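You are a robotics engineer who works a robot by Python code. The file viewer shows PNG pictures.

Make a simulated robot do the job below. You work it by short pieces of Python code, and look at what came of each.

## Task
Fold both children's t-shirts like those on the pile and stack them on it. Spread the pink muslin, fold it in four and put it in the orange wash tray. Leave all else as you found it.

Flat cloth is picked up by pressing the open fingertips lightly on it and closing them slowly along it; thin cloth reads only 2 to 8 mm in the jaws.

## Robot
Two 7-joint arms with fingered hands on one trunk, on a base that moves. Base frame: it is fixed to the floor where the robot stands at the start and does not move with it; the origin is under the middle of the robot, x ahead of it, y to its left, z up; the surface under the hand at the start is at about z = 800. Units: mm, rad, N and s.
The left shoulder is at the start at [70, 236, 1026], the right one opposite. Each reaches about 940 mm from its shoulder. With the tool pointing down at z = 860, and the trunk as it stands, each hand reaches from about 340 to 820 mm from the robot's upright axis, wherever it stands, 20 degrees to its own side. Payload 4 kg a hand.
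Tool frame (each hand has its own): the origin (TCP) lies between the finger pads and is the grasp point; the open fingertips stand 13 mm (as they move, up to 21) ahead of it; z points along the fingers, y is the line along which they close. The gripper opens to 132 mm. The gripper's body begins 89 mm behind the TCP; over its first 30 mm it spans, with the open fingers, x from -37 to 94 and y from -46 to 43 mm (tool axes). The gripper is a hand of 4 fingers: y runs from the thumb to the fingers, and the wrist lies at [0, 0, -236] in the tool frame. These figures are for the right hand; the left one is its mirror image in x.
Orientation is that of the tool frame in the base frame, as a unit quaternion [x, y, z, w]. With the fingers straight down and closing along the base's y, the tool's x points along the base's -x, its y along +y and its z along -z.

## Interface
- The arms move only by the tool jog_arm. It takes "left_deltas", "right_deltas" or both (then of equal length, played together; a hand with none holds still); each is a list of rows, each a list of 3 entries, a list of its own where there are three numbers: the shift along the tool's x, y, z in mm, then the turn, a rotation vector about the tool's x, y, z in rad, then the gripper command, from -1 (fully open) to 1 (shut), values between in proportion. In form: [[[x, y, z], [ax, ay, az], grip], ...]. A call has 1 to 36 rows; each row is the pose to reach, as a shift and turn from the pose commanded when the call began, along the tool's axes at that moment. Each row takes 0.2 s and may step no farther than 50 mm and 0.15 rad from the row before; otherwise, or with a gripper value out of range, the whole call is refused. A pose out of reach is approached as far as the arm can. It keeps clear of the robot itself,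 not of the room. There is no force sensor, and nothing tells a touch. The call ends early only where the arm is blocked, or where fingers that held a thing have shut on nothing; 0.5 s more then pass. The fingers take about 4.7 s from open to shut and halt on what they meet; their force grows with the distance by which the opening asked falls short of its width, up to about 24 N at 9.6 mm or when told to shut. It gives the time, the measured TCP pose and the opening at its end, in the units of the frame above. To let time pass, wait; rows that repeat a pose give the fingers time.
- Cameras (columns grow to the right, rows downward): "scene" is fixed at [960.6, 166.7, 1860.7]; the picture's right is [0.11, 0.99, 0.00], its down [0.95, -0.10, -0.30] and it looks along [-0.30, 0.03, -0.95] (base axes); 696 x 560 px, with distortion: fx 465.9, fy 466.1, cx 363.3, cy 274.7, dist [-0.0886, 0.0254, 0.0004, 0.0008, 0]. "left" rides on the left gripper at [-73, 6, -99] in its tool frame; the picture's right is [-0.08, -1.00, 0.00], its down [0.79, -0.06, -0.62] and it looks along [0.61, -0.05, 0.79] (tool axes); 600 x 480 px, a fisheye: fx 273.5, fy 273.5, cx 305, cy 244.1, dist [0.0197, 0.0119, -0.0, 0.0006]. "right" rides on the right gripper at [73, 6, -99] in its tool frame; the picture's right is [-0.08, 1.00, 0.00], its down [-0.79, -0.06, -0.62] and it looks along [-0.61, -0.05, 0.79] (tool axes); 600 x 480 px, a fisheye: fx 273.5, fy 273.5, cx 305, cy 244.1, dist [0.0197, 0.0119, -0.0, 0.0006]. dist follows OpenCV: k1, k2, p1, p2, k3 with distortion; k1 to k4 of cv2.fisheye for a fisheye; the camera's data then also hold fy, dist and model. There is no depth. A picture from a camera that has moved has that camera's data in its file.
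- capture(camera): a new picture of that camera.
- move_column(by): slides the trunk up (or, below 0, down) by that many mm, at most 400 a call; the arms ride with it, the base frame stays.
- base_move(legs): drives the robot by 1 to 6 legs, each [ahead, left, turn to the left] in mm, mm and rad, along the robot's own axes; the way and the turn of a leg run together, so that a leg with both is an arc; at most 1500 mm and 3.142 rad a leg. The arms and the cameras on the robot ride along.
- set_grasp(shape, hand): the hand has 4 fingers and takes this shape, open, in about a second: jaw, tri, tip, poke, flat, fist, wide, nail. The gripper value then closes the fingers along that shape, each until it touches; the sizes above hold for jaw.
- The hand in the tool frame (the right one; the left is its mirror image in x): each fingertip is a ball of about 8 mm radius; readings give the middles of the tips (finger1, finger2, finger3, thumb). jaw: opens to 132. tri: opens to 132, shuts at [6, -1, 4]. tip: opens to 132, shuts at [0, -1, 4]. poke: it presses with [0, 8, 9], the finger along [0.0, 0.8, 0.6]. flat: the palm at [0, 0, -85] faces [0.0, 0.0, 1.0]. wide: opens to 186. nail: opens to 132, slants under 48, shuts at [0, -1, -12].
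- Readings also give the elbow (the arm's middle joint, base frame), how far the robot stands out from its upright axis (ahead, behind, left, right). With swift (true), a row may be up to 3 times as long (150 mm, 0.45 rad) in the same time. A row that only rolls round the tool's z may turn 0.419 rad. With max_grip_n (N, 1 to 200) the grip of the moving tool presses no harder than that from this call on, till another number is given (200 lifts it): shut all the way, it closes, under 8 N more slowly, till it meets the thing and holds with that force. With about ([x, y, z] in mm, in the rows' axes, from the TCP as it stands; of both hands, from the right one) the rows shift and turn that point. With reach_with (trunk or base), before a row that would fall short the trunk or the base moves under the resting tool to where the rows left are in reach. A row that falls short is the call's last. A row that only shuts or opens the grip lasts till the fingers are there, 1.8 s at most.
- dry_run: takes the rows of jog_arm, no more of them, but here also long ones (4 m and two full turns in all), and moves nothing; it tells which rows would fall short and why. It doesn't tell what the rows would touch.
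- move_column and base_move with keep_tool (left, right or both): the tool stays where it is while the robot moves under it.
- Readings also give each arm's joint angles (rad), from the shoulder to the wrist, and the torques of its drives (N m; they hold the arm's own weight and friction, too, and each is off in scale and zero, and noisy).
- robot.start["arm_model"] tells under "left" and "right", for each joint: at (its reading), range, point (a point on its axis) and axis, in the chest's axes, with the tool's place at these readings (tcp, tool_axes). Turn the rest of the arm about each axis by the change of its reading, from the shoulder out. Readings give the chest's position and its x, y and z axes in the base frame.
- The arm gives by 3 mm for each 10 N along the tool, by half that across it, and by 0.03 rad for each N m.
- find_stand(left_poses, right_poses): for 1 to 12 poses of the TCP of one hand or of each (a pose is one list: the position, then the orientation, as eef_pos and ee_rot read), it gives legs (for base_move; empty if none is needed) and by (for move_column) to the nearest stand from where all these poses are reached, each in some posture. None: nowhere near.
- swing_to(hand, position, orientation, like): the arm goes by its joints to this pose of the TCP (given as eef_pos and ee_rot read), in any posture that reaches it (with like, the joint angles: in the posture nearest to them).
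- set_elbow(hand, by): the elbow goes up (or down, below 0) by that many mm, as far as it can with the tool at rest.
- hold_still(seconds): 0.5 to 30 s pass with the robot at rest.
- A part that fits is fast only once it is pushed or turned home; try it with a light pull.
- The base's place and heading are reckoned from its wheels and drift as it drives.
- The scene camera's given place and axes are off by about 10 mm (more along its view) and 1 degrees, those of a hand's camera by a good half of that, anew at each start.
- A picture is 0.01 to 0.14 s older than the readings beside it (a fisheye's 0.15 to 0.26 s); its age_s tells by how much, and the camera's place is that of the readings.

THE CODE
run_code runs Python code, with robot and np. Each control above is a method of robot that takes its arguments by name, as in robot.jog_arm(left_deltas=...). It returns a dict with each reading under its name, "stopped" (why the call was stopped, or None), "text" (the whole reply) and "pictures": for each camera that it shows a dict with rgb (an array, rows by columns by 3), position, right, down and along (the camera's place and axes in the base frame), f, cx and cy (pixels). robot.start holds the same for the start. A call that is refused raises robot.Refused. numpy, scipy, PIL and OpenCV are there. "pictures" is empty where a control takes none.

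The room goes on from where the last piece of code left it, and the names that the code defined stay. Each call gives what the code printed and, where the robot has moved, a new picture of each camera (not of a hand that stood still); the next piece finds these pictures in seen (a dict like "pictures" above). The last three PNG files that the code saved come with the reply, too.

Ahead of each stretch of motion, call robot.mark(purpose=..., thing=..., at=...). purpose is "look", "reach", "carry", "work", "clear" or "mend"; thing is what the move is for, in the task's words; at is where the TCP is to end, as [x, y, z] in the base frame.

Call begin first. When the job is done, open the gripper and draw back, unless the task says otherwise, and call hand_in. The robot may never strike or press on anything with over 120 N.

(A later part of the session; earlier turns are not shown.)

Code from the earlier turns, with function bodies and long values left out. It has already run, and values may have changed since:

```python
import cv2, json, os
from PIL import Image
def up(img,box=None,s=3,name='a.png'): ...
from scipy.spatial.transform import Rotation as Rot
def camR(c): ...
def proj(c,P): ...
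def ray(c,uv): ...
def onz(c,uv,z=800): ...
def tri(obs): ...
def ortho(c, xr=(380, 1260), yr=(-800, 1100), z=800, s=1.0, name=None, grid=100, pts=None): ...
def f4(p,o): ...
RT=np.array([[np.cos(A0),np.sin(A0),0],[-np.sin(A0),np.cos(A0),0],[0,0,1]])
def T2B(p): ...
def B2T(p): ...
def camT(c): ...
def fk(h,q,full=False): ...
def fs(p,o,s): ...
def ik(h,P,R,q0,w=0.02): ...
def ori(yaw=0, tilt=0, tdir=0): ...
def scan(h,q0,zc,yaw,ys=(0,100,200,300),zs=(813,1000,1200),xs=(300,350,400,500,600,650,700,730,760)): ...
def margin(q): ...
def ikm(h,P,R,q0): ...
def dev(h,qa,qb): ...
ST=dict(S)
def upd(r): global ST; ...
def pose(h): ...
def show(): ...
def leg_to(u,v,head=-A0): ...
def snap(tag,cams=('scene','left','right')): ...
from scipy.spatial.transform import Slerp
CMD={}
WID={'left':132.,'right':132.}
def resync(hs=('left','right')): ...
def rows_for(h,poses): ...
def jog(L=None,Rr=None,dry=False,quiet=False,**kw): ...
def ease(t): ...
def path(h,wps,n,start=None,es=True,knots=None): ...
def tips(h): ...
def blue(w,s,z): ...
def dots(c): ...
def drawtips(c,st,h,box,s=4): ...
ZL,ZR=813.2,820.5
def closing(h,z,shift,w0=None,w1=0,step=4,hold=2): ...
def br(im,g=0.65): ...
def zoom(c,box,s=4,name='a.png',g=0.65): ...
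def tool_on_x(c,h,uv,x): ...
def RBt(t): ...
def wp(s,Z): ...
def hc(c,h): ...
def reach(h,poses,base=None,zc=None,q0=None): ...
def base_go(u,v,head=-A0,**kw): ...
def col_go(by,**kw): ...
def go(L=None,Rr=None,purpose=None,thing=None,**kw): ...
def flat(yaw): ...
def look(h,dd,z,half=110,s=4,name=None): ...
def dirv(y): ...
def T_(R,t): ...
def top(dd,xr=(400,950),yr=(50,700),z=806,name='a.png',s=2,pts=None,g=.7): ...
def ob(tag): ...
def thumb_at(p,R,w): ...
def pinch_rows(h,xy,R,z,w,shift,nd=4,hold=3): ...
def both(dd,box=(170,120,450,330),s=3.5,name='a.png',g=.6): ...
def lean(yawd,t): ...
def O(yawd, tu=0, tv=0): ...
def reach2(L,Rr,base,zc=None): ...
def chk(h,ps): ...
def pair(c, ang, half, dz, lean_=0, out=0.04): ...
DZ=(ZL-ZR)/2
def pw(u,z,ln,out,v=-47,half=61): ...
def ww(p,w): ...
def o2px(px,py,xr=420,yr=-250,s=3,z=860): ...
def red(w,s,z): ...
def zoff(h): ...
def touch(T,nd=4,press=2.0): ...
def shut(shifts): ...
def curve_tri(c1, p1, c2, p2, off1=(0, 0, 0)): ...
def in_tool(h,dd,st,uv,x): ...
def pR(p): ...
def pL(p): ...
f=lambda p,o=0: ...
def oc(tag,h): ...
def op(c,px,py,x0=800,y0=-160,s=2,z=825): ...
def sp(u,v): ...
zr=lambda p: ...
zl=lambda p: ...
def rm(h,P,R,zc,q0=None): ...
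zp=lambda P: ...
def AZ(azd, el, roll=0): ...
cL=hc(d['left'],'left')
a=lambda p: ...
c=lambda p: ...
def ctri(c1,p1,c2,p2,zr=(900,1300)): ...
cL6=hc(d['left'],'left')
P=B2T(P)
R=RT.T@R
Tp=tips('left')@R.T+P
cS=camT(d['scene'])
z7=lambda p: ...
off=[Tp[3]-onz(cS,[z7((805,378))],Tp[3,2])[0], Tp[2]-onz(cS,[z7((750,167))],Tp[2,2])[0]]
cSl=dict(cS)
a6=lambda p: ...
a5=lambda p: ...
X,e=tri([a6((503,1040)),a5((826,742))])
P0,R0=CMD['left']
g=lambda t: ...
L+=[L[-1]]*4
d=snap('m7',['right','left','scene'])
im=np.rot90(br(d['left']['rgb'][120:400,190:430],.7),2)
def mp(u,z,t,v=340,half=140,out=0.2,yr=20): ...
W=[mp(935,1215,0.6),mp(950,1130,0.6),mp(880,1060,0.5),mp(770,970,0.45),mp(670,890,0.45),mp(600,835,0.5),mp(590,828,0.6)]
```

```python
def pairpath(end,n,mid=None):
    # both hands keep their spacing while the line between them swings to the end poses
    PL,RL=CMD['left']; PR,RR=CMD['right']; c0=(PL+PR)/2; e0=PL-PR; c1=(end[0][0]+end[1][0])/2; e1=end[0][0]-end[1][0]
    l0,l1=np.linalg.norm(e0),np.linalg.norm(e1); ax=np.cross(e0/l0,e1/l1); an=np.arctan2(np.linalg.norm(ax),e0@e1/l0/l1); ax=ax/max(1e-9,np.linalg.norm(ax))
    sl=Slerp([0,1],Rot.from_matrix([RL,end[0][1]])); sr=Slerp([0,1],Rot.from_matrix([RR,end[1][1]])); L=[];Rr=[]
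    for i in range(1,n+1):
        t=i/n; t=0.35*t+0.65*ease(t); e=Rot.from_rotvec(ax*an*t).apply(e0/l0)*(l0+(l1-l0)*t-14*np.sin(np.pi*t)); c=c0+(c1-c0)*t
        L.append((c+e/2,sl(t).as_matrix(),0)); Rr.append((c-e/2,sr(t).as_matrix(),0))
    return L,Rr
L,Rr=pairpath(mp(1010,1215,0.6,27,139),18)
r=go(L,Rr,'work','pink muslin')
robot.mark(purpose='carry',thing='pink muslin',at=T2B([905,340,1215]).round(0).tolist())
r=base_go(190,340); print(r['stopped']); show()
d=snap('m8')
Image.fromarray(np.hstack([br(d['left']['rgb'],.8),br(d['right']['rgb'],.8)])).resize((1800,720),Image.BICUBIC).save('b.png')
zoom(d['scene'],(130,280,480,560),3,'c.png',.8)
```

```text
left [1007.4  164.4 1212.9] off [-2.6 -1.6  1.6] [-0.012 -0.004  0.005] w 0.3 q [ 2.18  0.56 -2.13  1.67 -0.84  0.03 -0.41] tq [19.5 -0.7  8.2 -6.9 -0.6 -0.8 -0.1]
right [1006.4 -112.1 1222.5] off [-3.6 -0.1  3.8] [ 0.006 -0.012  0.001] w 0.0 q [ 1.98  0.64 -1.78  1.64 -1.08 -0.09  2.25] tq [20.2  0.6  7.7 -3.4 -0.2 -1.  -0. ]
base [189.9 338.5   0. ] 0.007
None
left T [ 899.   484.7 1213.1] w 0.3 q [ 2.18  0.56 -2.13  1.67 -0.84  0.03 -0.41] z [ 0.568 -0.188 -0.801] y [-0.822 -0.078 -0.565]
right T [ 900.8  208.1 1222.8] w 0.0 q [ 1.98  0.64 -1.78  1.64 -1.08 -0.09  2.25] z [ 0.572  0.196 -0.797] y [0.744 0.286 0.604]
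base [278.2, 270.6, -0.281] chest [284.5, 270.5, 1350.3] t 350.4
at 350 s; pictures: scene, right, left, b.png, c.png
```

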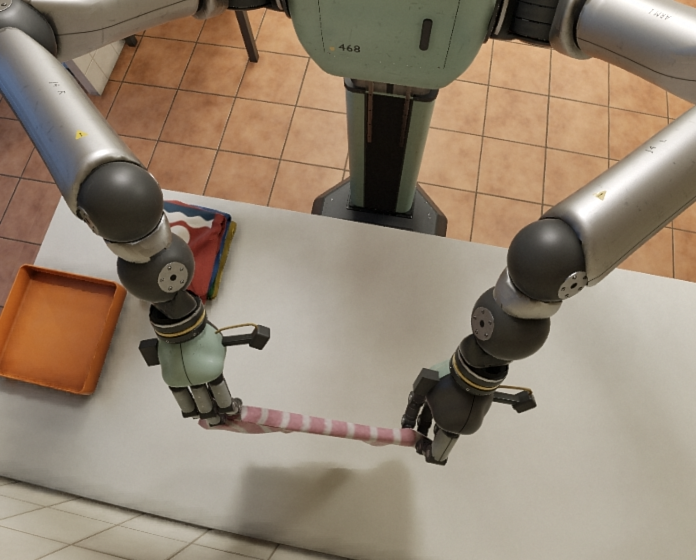

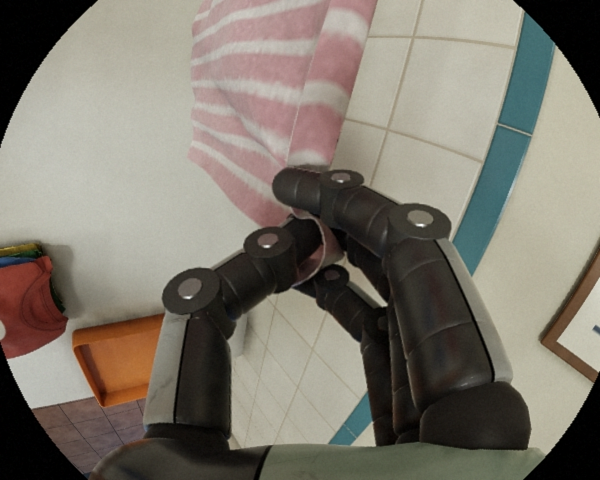

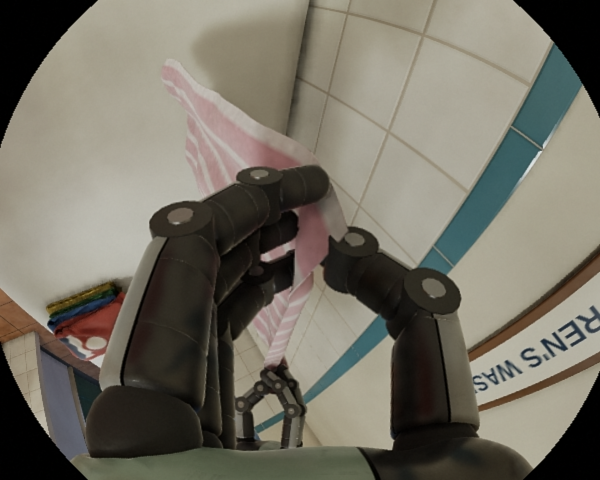

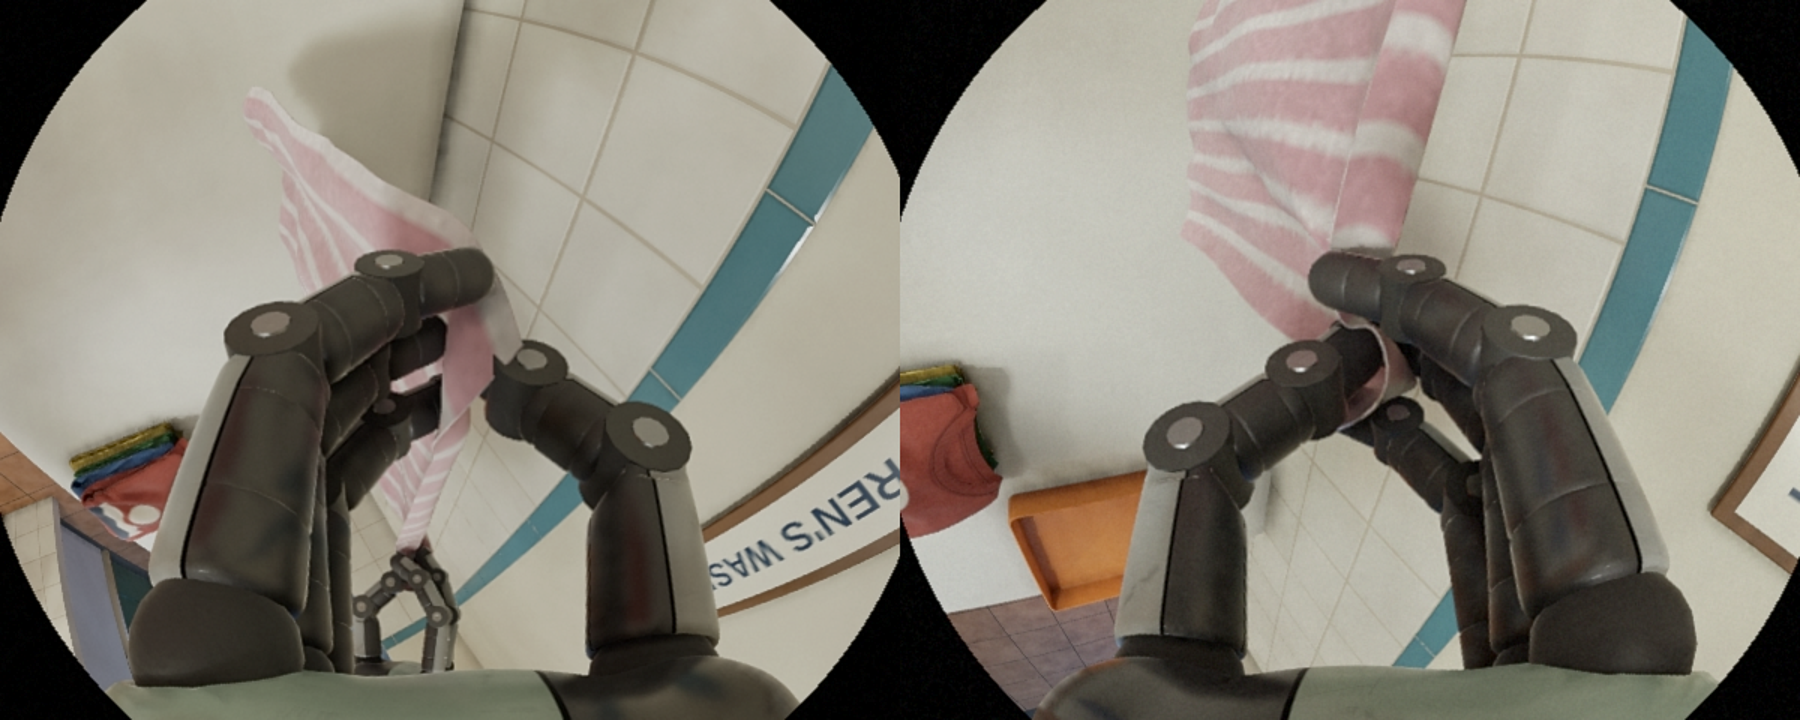

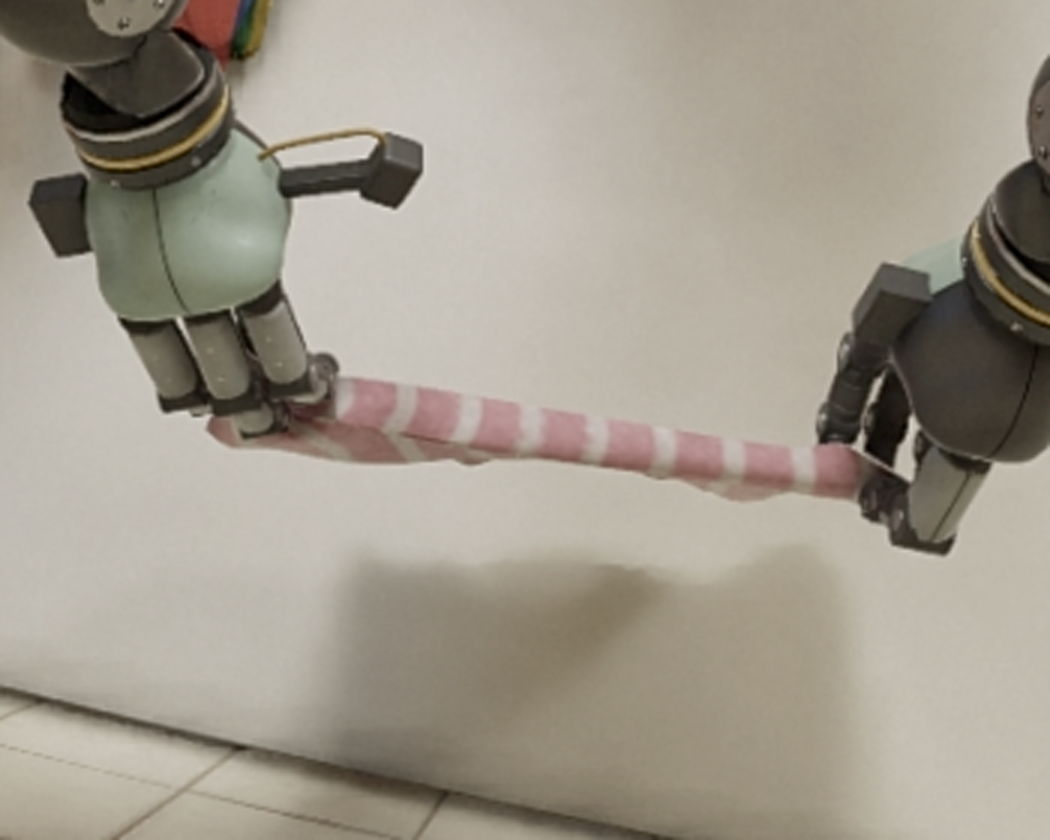

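```python
V=345
W=[mp(945,1175,0.6,V,139.5),mp(935,1130,0.6,V,139.5),mp(885,1080,0.55,V,139.5),mp(790,995,0.5,V,139.5),mp(690,905,0.5,V,139.5,0.16),mp(625,852,0.55,V,139.5,0.12),mp(588,829,0.6,V,139.5,0.1)]
L=path('left',[w[0] for w in W],28); Rr=path('right',[w[1] for w in W],28)
r=go(L,Rr,'work','pink muslin')
d=snap('m9')
Image.fromarray(np.hstack([br(d['left']['rgb'],.8),br(d['right']['rgb'],.8)])).resize((1800,720),Image.BICUBIC).save('b.png')
top(d,(500,1000),(100,620),803,'a.png',2,g=.9)
```

```text
left [587.8 475.9 825.9] off [-0.2 -8.6  0.6] [-0.011 -0.005  0.004] w 0.3 q [ 1.22  0.7  -2.37  2.15  0.1  -1.18 -1.05] tq [12.7  1.7  6.   3.8  0.7 -0.1 -0.1]
right [588.9 207.8 832.6] off [ 0.9  2.3 -0. ] [ 0.009 -0.008  0.005] w 0.0 q [ 1.24  0.69 -2.38  2.18  0.08 -1.2   1.77] tq [12.5  0.9  5.   4.9  0.8 -0.3  0. ]
at 359 s; pictures: scene, right, left, b.png, a.png
```

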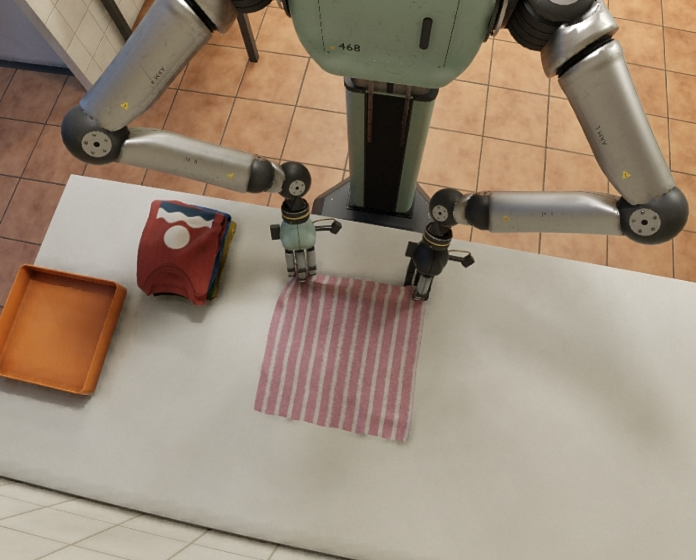

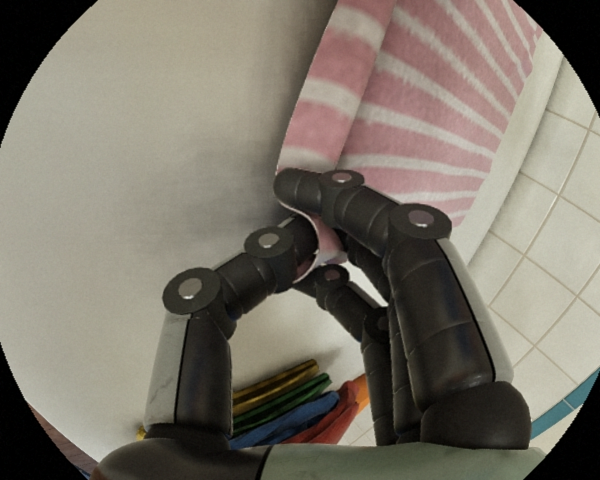

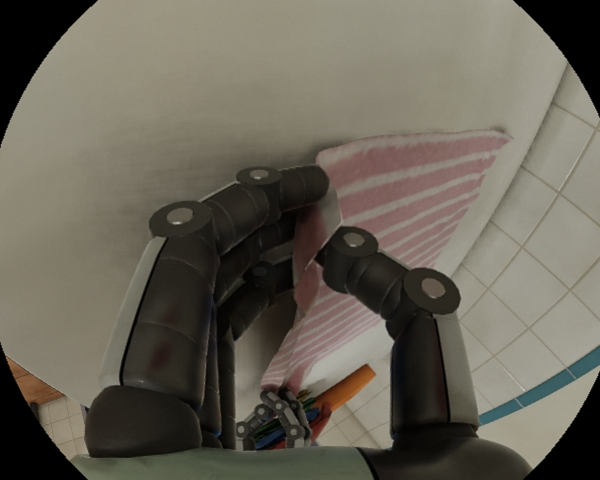

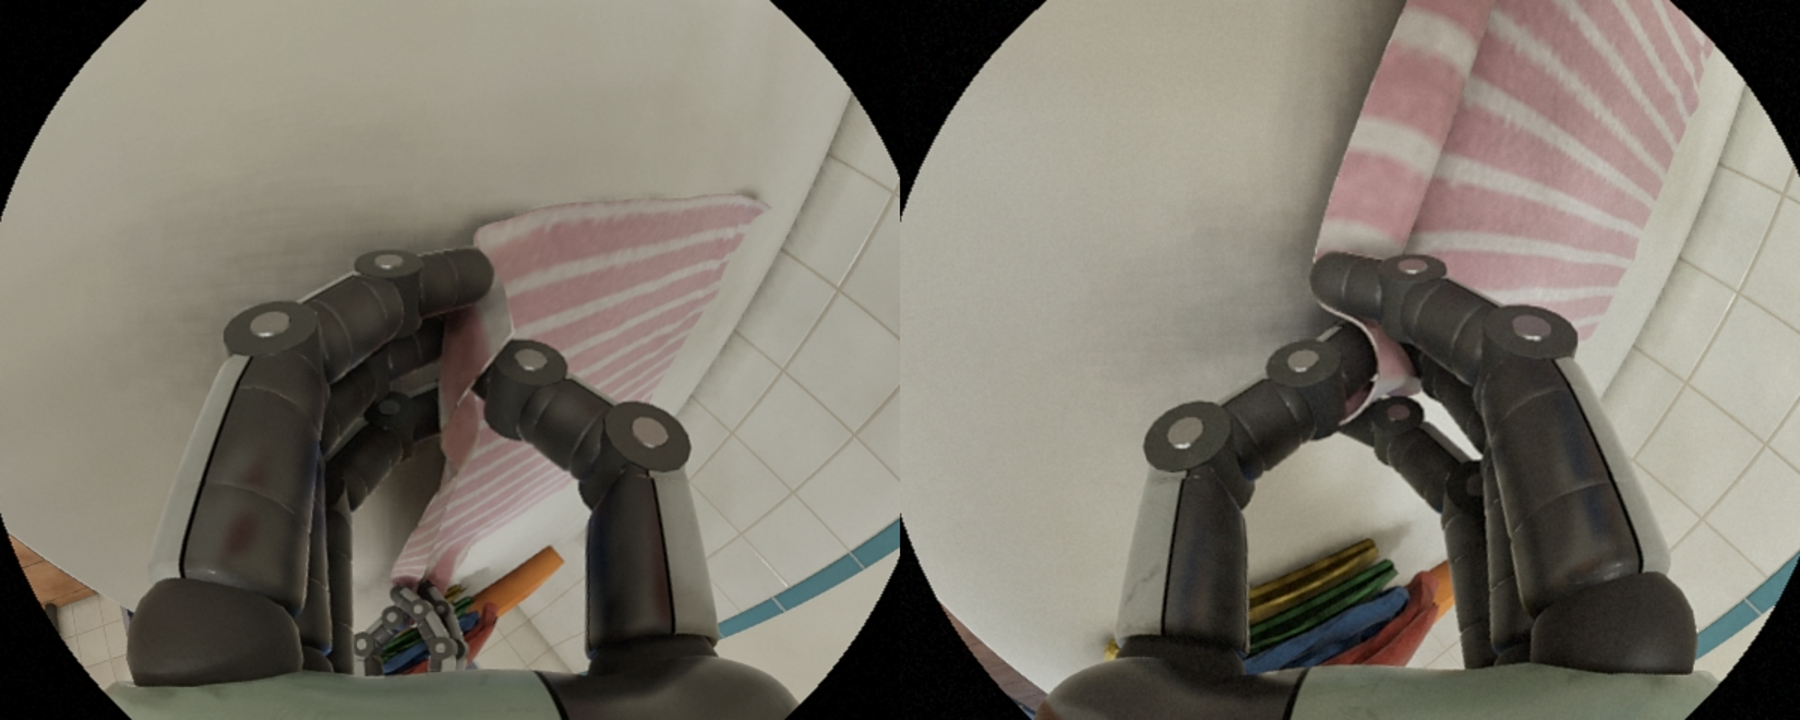

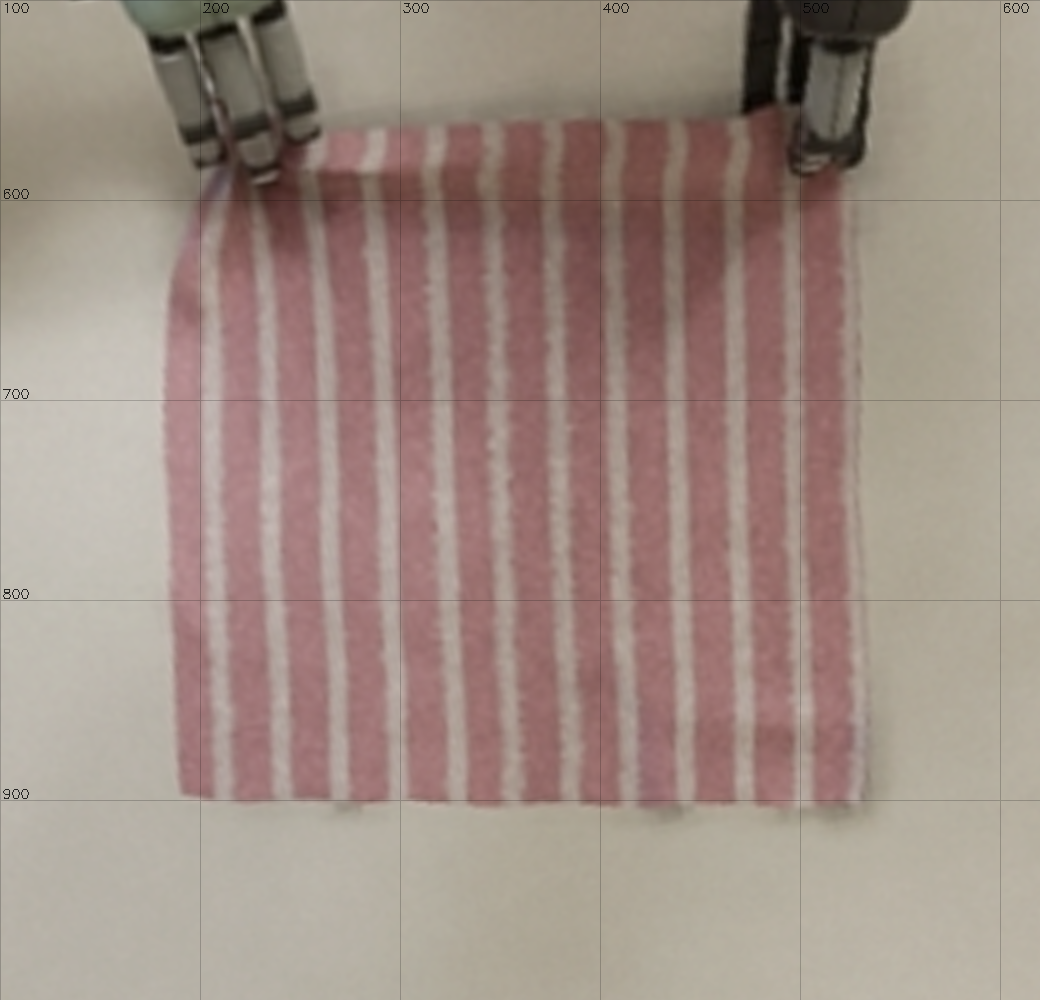

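```python
print(ST['right_elbow'],ST['left_elbow'])
for yr in (0,10,180):
    W=[mp(560,840,0.5,V,150,0.1,20),mp(640,900,0.2,V,150,0.05,(20+yr)/2),mp(735,830,0,V,148,0.03,yr),mp(780,1000,0.2,V,148,0.1,yr),mp(640,835,0.55,V,148,0.1,yr)]
    print(yr); reach2([w[0] for w in W],[w[1] for w in W],(190,338))
ortho({**hc(d['left'],'left'),'rgb':br(d['left']['rgb'])},xr=(520,960),yr=(140,560),z=800,s=2,name='a.png',grid=20)
```

```text
[472.8, -243.0, 1238.0] [713.9, 606.0, 1232.0]
0
 left e0.0 m0.28 j7 -1.5 right e0.0 m0.27 j7 1.1 gap 312.0
 left e0.0 m0.37 j7 -0.3 right e0.0 m0.16 j7 -0.2 gap 306.0
 left e0.0 m0.38 j7 -0.7 right e0.0 m0.22 j7 -0.2 gap 300.0
 left e0.0 m0.38 j7 -0.5 right e0.7 m0.02 j7 0.1 gap 308.0
 left e0.0 m0.45 j7 -1.4 right e0.0 m0.44 j7 1.4 gap 307.0
10
 left e0.0 m0.28 j7 -1.5 right e0.0 m0.27 j7 1.1 gap 312.0
 left e0.0 m0.37 j7 -0.3 right e0.0 m0.16 j7 -0.2 gap 306.0
 left e0.0 m0.38 j7 -0.7 right e0.0 m0.22 j7 -0.3 gap 300.0
 left e0.0 m0.38 j7 -0.5 right e0.7 m0.02 j7 -0.1 gap 308.0
 left e0.0 m0.45 j7 -1.4 right e0.0 m0.44 j7 1.3 gap 307.0
180
 left e0.0 m0.28 j7 -1.5 right e0.0 m0.27 j7 1.1 gap 312.0
 left e0.0 m0.37 j7 -0.3 right e0.0 m0.37 j7 1.2 gap 306.0
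 left e0.0 m0.38 j7 -0.7 right e0.0 m0.38 j7 -0.6 gap 300.0
 left e0.0 m0.38 j7 -0.5 right e0.0 m0.38 j7 -0.4 gap 308.0
 left e0.0 m0.45 j7 -1.4 right e0.0 m0.44 j7 -1.4 gap 307.0
at 359 s; pictures: a.png
```

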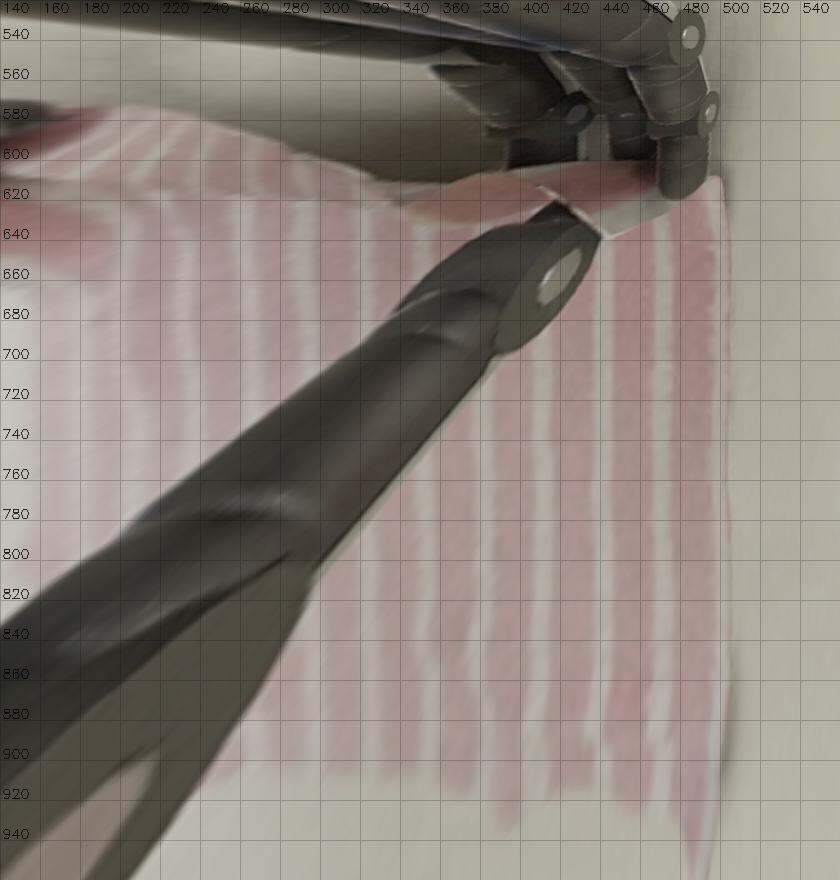

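```python
PL,RL=CMD['left']; PR,RR=CMD['right']
a=(PL-11*RL[:,1],RL,22); b=(PR+11*RR[:,1],RR,22)
L=path('left',[a],5,es=False); Rr=path('right',[b],5,es=False)
L+=path('left',[(a[0]+[-42,6,-1],RL,26),(a[0]+[-48,6,30],O(180,-0.45,0.1),30),([640,486,900],O(180,-0.2,0.06),38),([735,484,872],O(180,0,0.03),42)],29,start=L[-1],knots=[0,0.2,0.36,0.68,1],es=False)
Rr+=path('right',[(b[0]+[-36,-26,-1],RR,26),(b[0]+[-42,-28,30],O(35,-0.45,-0.1),30),([640,180,907],O(108,-0.2,-0.06),38),([735,183,879],O(180,0,-0.03),42)],29,start=Rr[-1],knots=[0,0.2,0.36,0.68,1],es=False)
print(max(Rot.from_matrix(p[1]@q[1].T).magnitude() for p,q in zip(Rr[1:],Rr[:-1])))
r=go(L,Rr,'clear','pink muslin')
d=snap('m10')
top(d,(500,1000),(100,620),803,'a.png',2,g=.9)
ortho({**hc(d['left'],'left'),'rgb':br(d['left']['rgb'])},xr=(520,960),yr=(300,560),z=799,s=2.5,name='b.png',grid=20)
ortho({**hc(d['right'],'right'),'rgb':br(d['right']['rgb'])},xr=(520,960),yr=(100,360),z=806,s=2.5,name='c.png',grid=20)
```

```text
0.13923965026059462
left [734.4 476.7 872.8] off [-0.6 -7.3  0.8] [-0.015 -0.004  0.005] w 38.3 q [ 1.33  0.48 -1.7   1.46 -1.26 -0.17 -0.61] tq [19.2  0.6 10.3  0.1  0.1  0.1 -0.1]
right [736.1 184.7 880.6] off [1.1 1.7 1.6] [ 0.007 -0.008  0.004] w 41.2 q [ 1.53  0.49 -2.02  1.55 -1.07 -0.01 -0.51] tq [21.1 -0.2  8.1  0.4  0.   0.   0. ]
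at 366 s; pictures: scene, right, left, a.png, b.png, c.png
```

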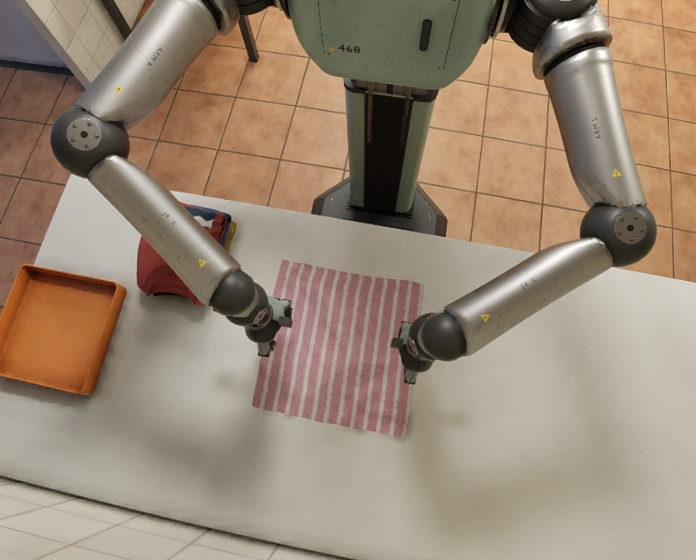

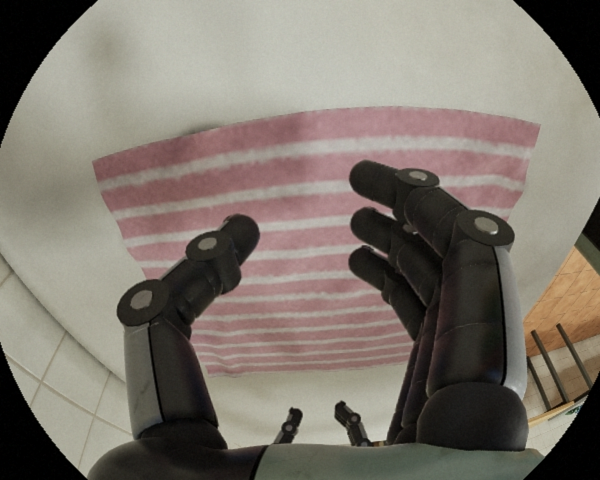

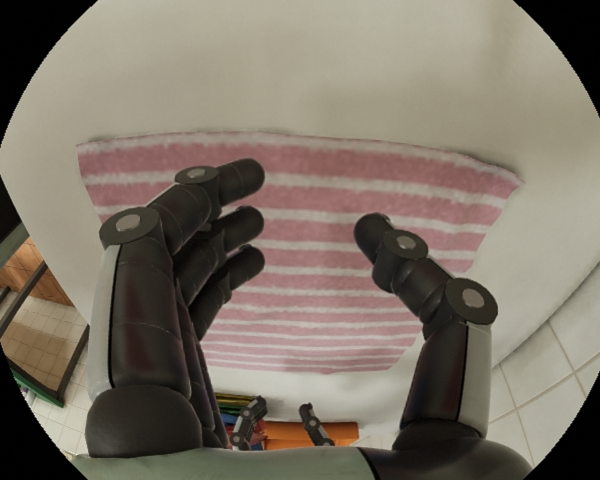

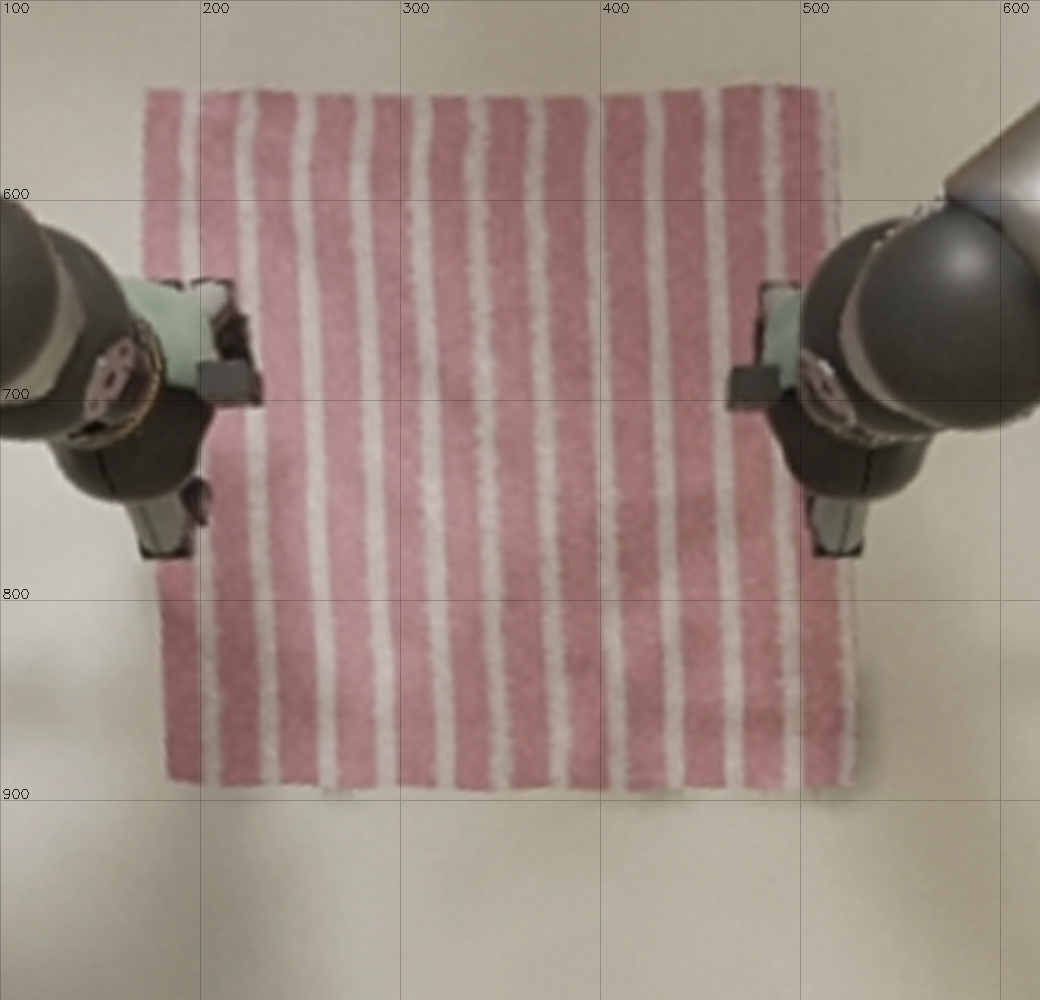

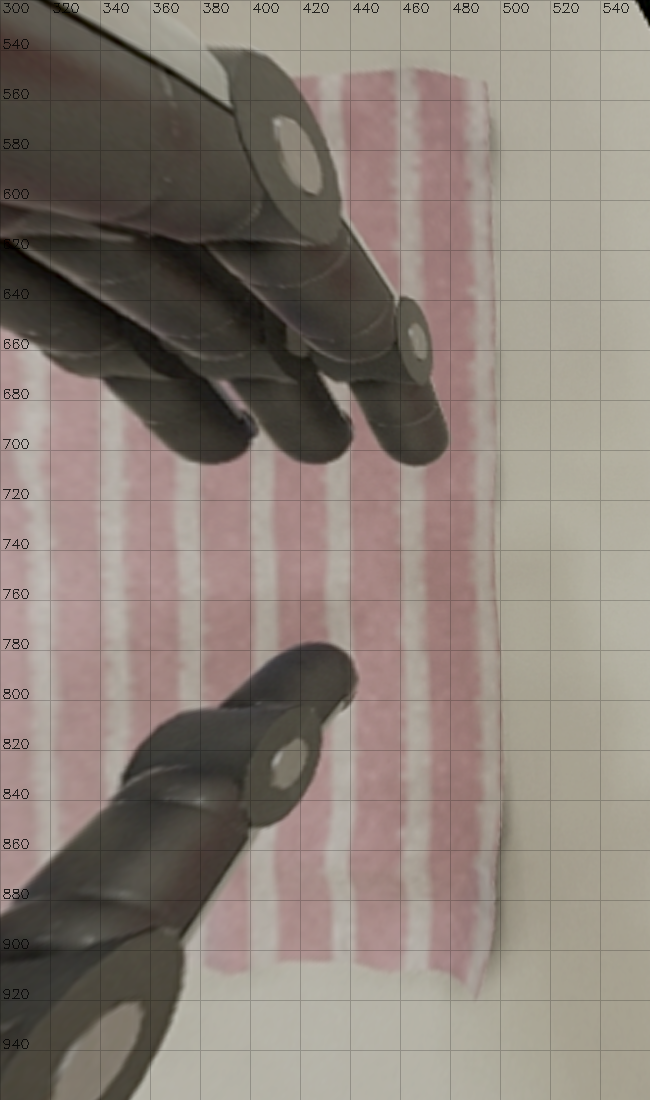

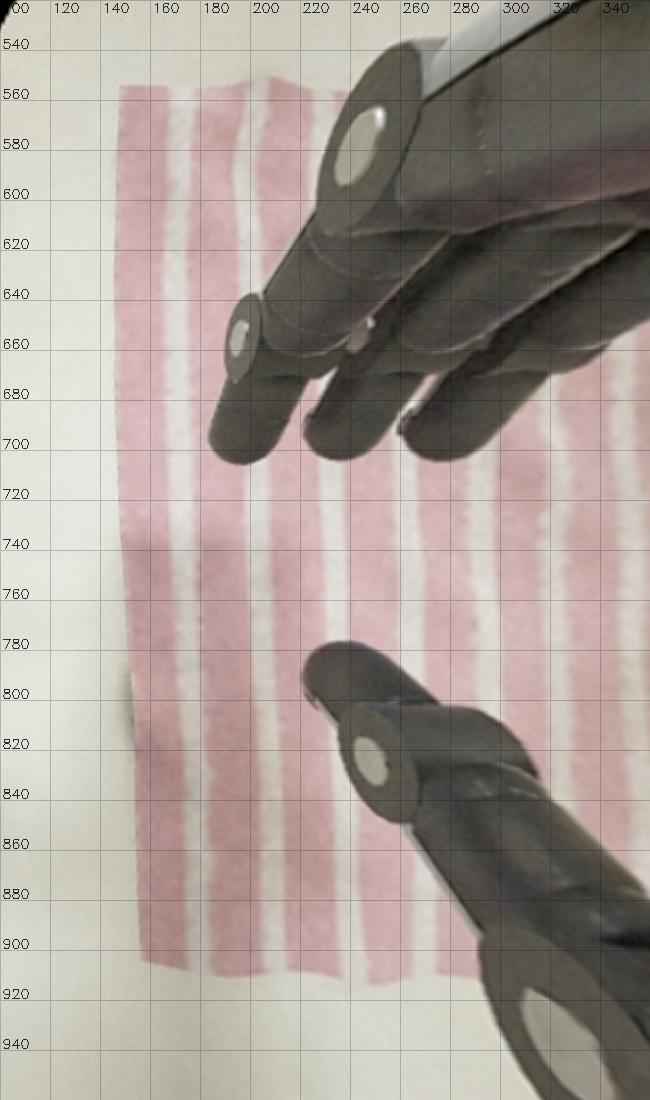

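```python
resync(); WID['left']=42; WID['right']=42
robot.mark(purpose='reach',thing='pink muslin',at=T2B([728,174,819]).round(0).tolist())
touch({'left':(727.5,473,flat(np.pi),44,ZL-0.5),'right':(727.5,176,flat(np.pi),44,ZR-0.5)},nd=6,press=2.0)
shut({'left':0,'right':0})
d=snap('m11')
top(d,(500,1000),(100,620),803,'a.png',2,g=.9)
both(d,(150,100,450,350),3,'b.png',.8)
```

```text
left [727.2 473.3 812.3] off [-0.3  0.3  1.6] [ 0.002 -0.005 -0.001] w 41.2 q [ 1.24  0.39 -1.76  1.31 -1.19 -0.21 -0.67] tq [18.2 -1.   8.2 -0.4  0.1  0.2 -0.1]
right [727.1 176.4 819.7] off [-0.4  0.4  1.7] [ 0.004 -0.009  0.001] w 43.9 q [ 1.42  0.44 -2.06  1.43 -1.   -0.05 -0.56] tq [18.3 -0.5  5.8  0.8 -0.1  0.1  0. ]
press {'left': np.float64(1.6), 'right': np.float64(1.7)}
left [727.7 473.4 812.2] off [0.2 0.4 1.5] [ 0.003 -0.004 -0.   ] w 2.3 q [ 1.24  0.39 -1.76  1.31 -1.19 -0.21 -0.67] tq [18.5 -0.1  8.5  0.4 -0.1  0.2 -0.1]
right [727.1 176.2 819.1] off [-0.4  0.2  1.1] [ 0.004 -0.005  0.001] w 6.3 q [ 1.42  0.44 -2.06  1.43 -1.   -0.05 -0.56] tq [19.3 -0.6  6.2  0.3 -0.1  0.1  0. ]
left [[-23.3, 1.5, 3.8], [0.5, 10.5, 4.7], [23.4, 3.1, 3.0], [-0.3, -3.9, -0.7]]
right [[22.9, 5.5, 2.9], [-0.7, 11.7, 4.9], [-24.1, 6.1, 2.4], [0.1, -4.7, -0.6]]
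at 372 s; pictures: scene, right, left, a.png, b.png
```

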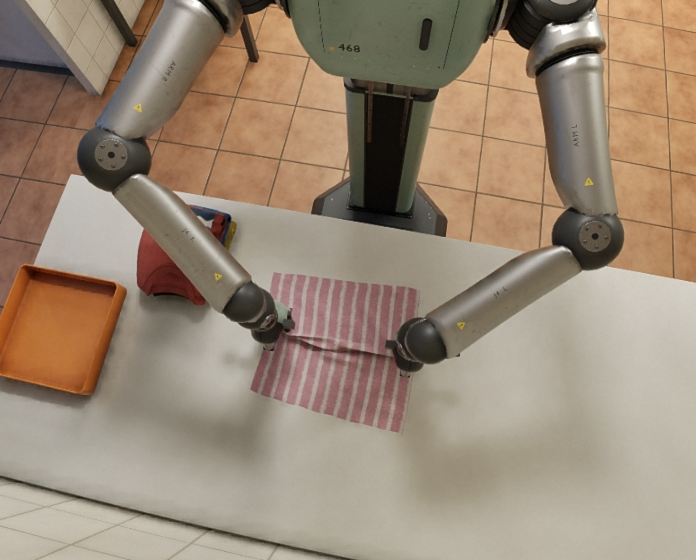

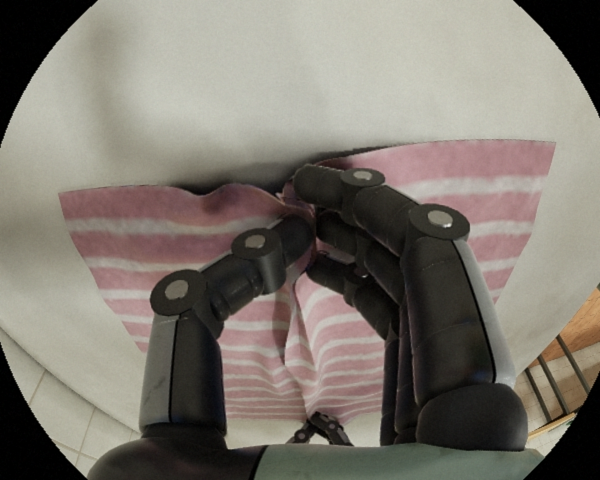

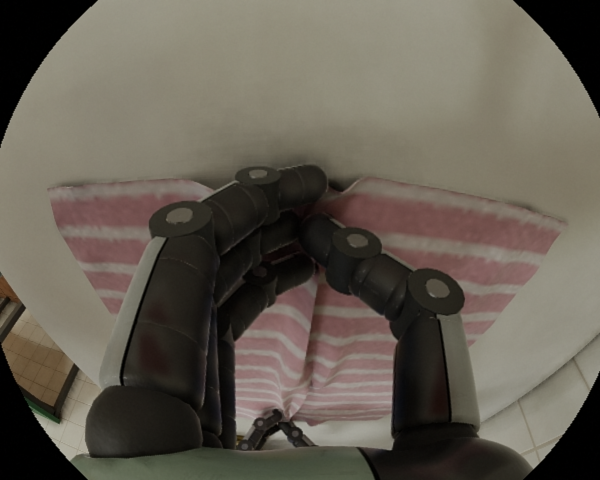

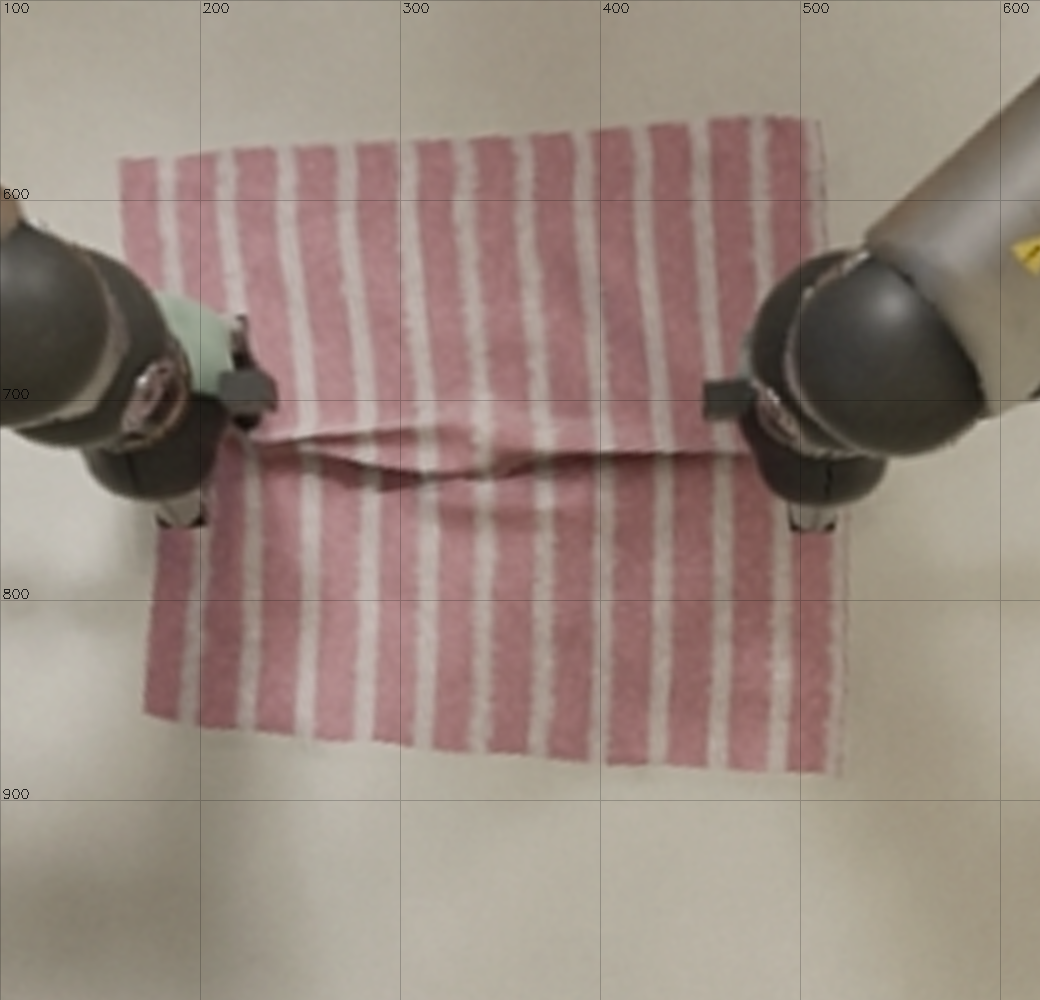

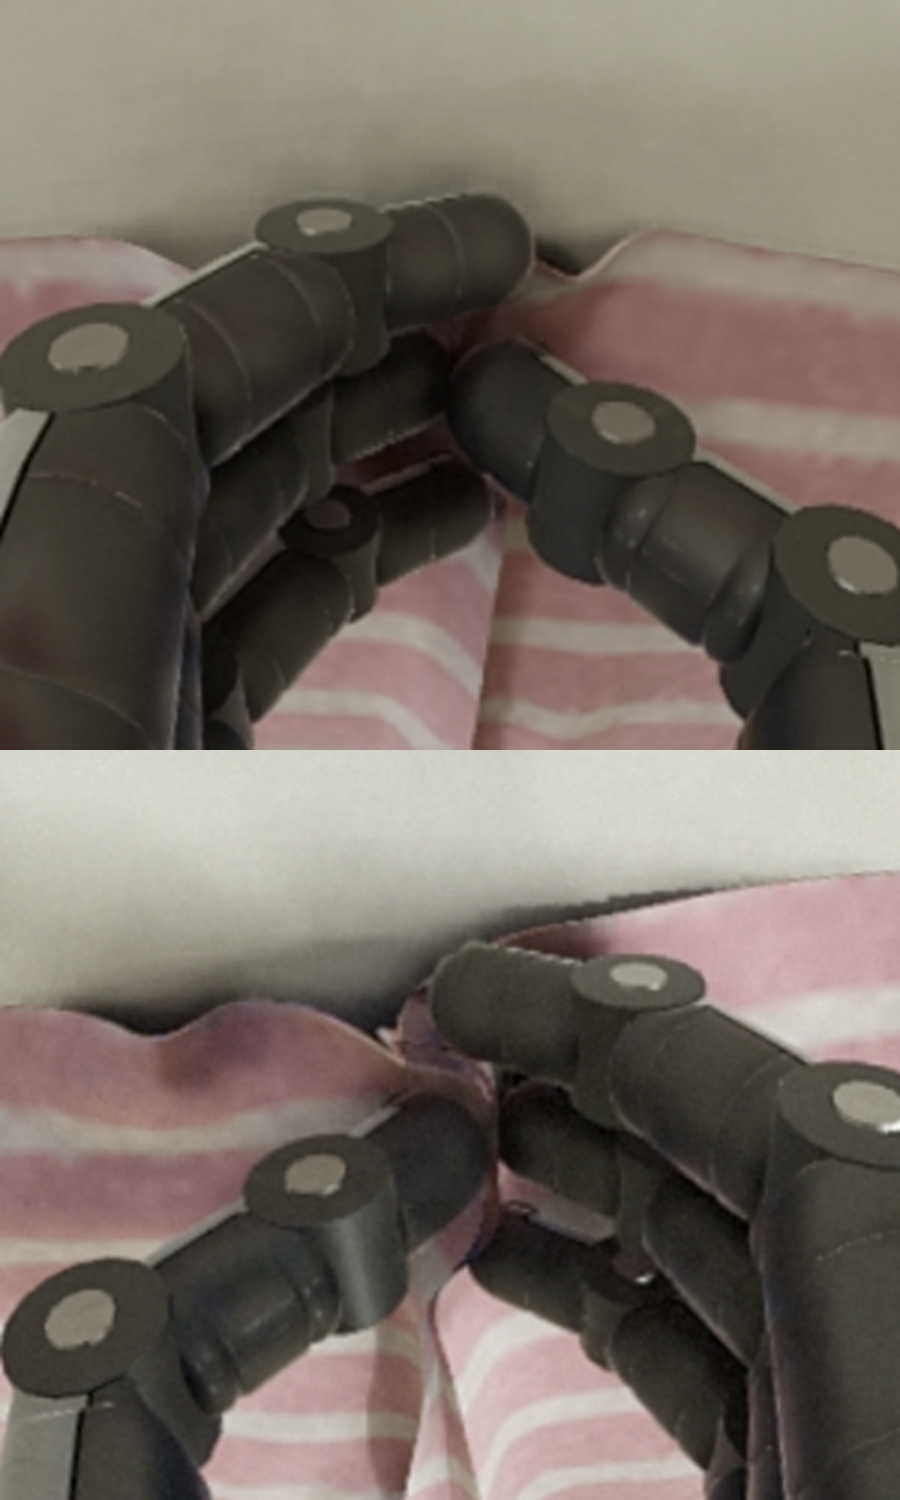

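```python
P,R=CMD['left']; print(P)
L=[(P+[0,0,min(8,4*i)],R,min(46,6*i)) for i in range(1,10)]
L+=[(P+[0,0,4],R,46),(P+[0,0,0],R,46),(P+[0,0,-1.5],R,46),(P+[0,0,-1.5],R,46)]
r=go(L,None,'mend','pink muslin')
L=[(P+[0,0,-1.5-i/12],R,max(0,46-4*i)) for i in range(1,13)]; L+=[L[-1]]*3
r=go(L,None); print(tips('left'))
d=snap('m12')
top(d,(500,1000),(100,620),803,'a.png',2,g=.9)
both(d,(150,100,450,350),3,'b.png',.8)
```

```text
[727.5 473.  810.7]
left [727.3 472.6 812. ] off [-0.2 -0.4  2.8] [ 0.003 -0.004 -0.001] w 44.6 q [ 1.24  0.39 -1.76  1.31 -1.19 -0.21 -0.67] tq [16.4 -0.6  7.4 -0.6  0.1  0.1 -0.2]
left [727.2 472.8 811.1] off [-0.3 -0.2  2.9] [ 0.003 -0.004 -0.   ] w 5.9 q [ 1.24  0.39 -1.76  1.31 -1.19 -0.21 -0.67] tq [17.4 -0.7  7.8  0.   0.   0.2 -0.1]
[[-22.8   3.7   3.1]
 [ -0.1  13.7   4.7]
 [ 22.6   5.7   3.4]
 [  0.2  -4.9   0.3]]
at 380 s; pictures: scene, right, left, a.png, b.png
```

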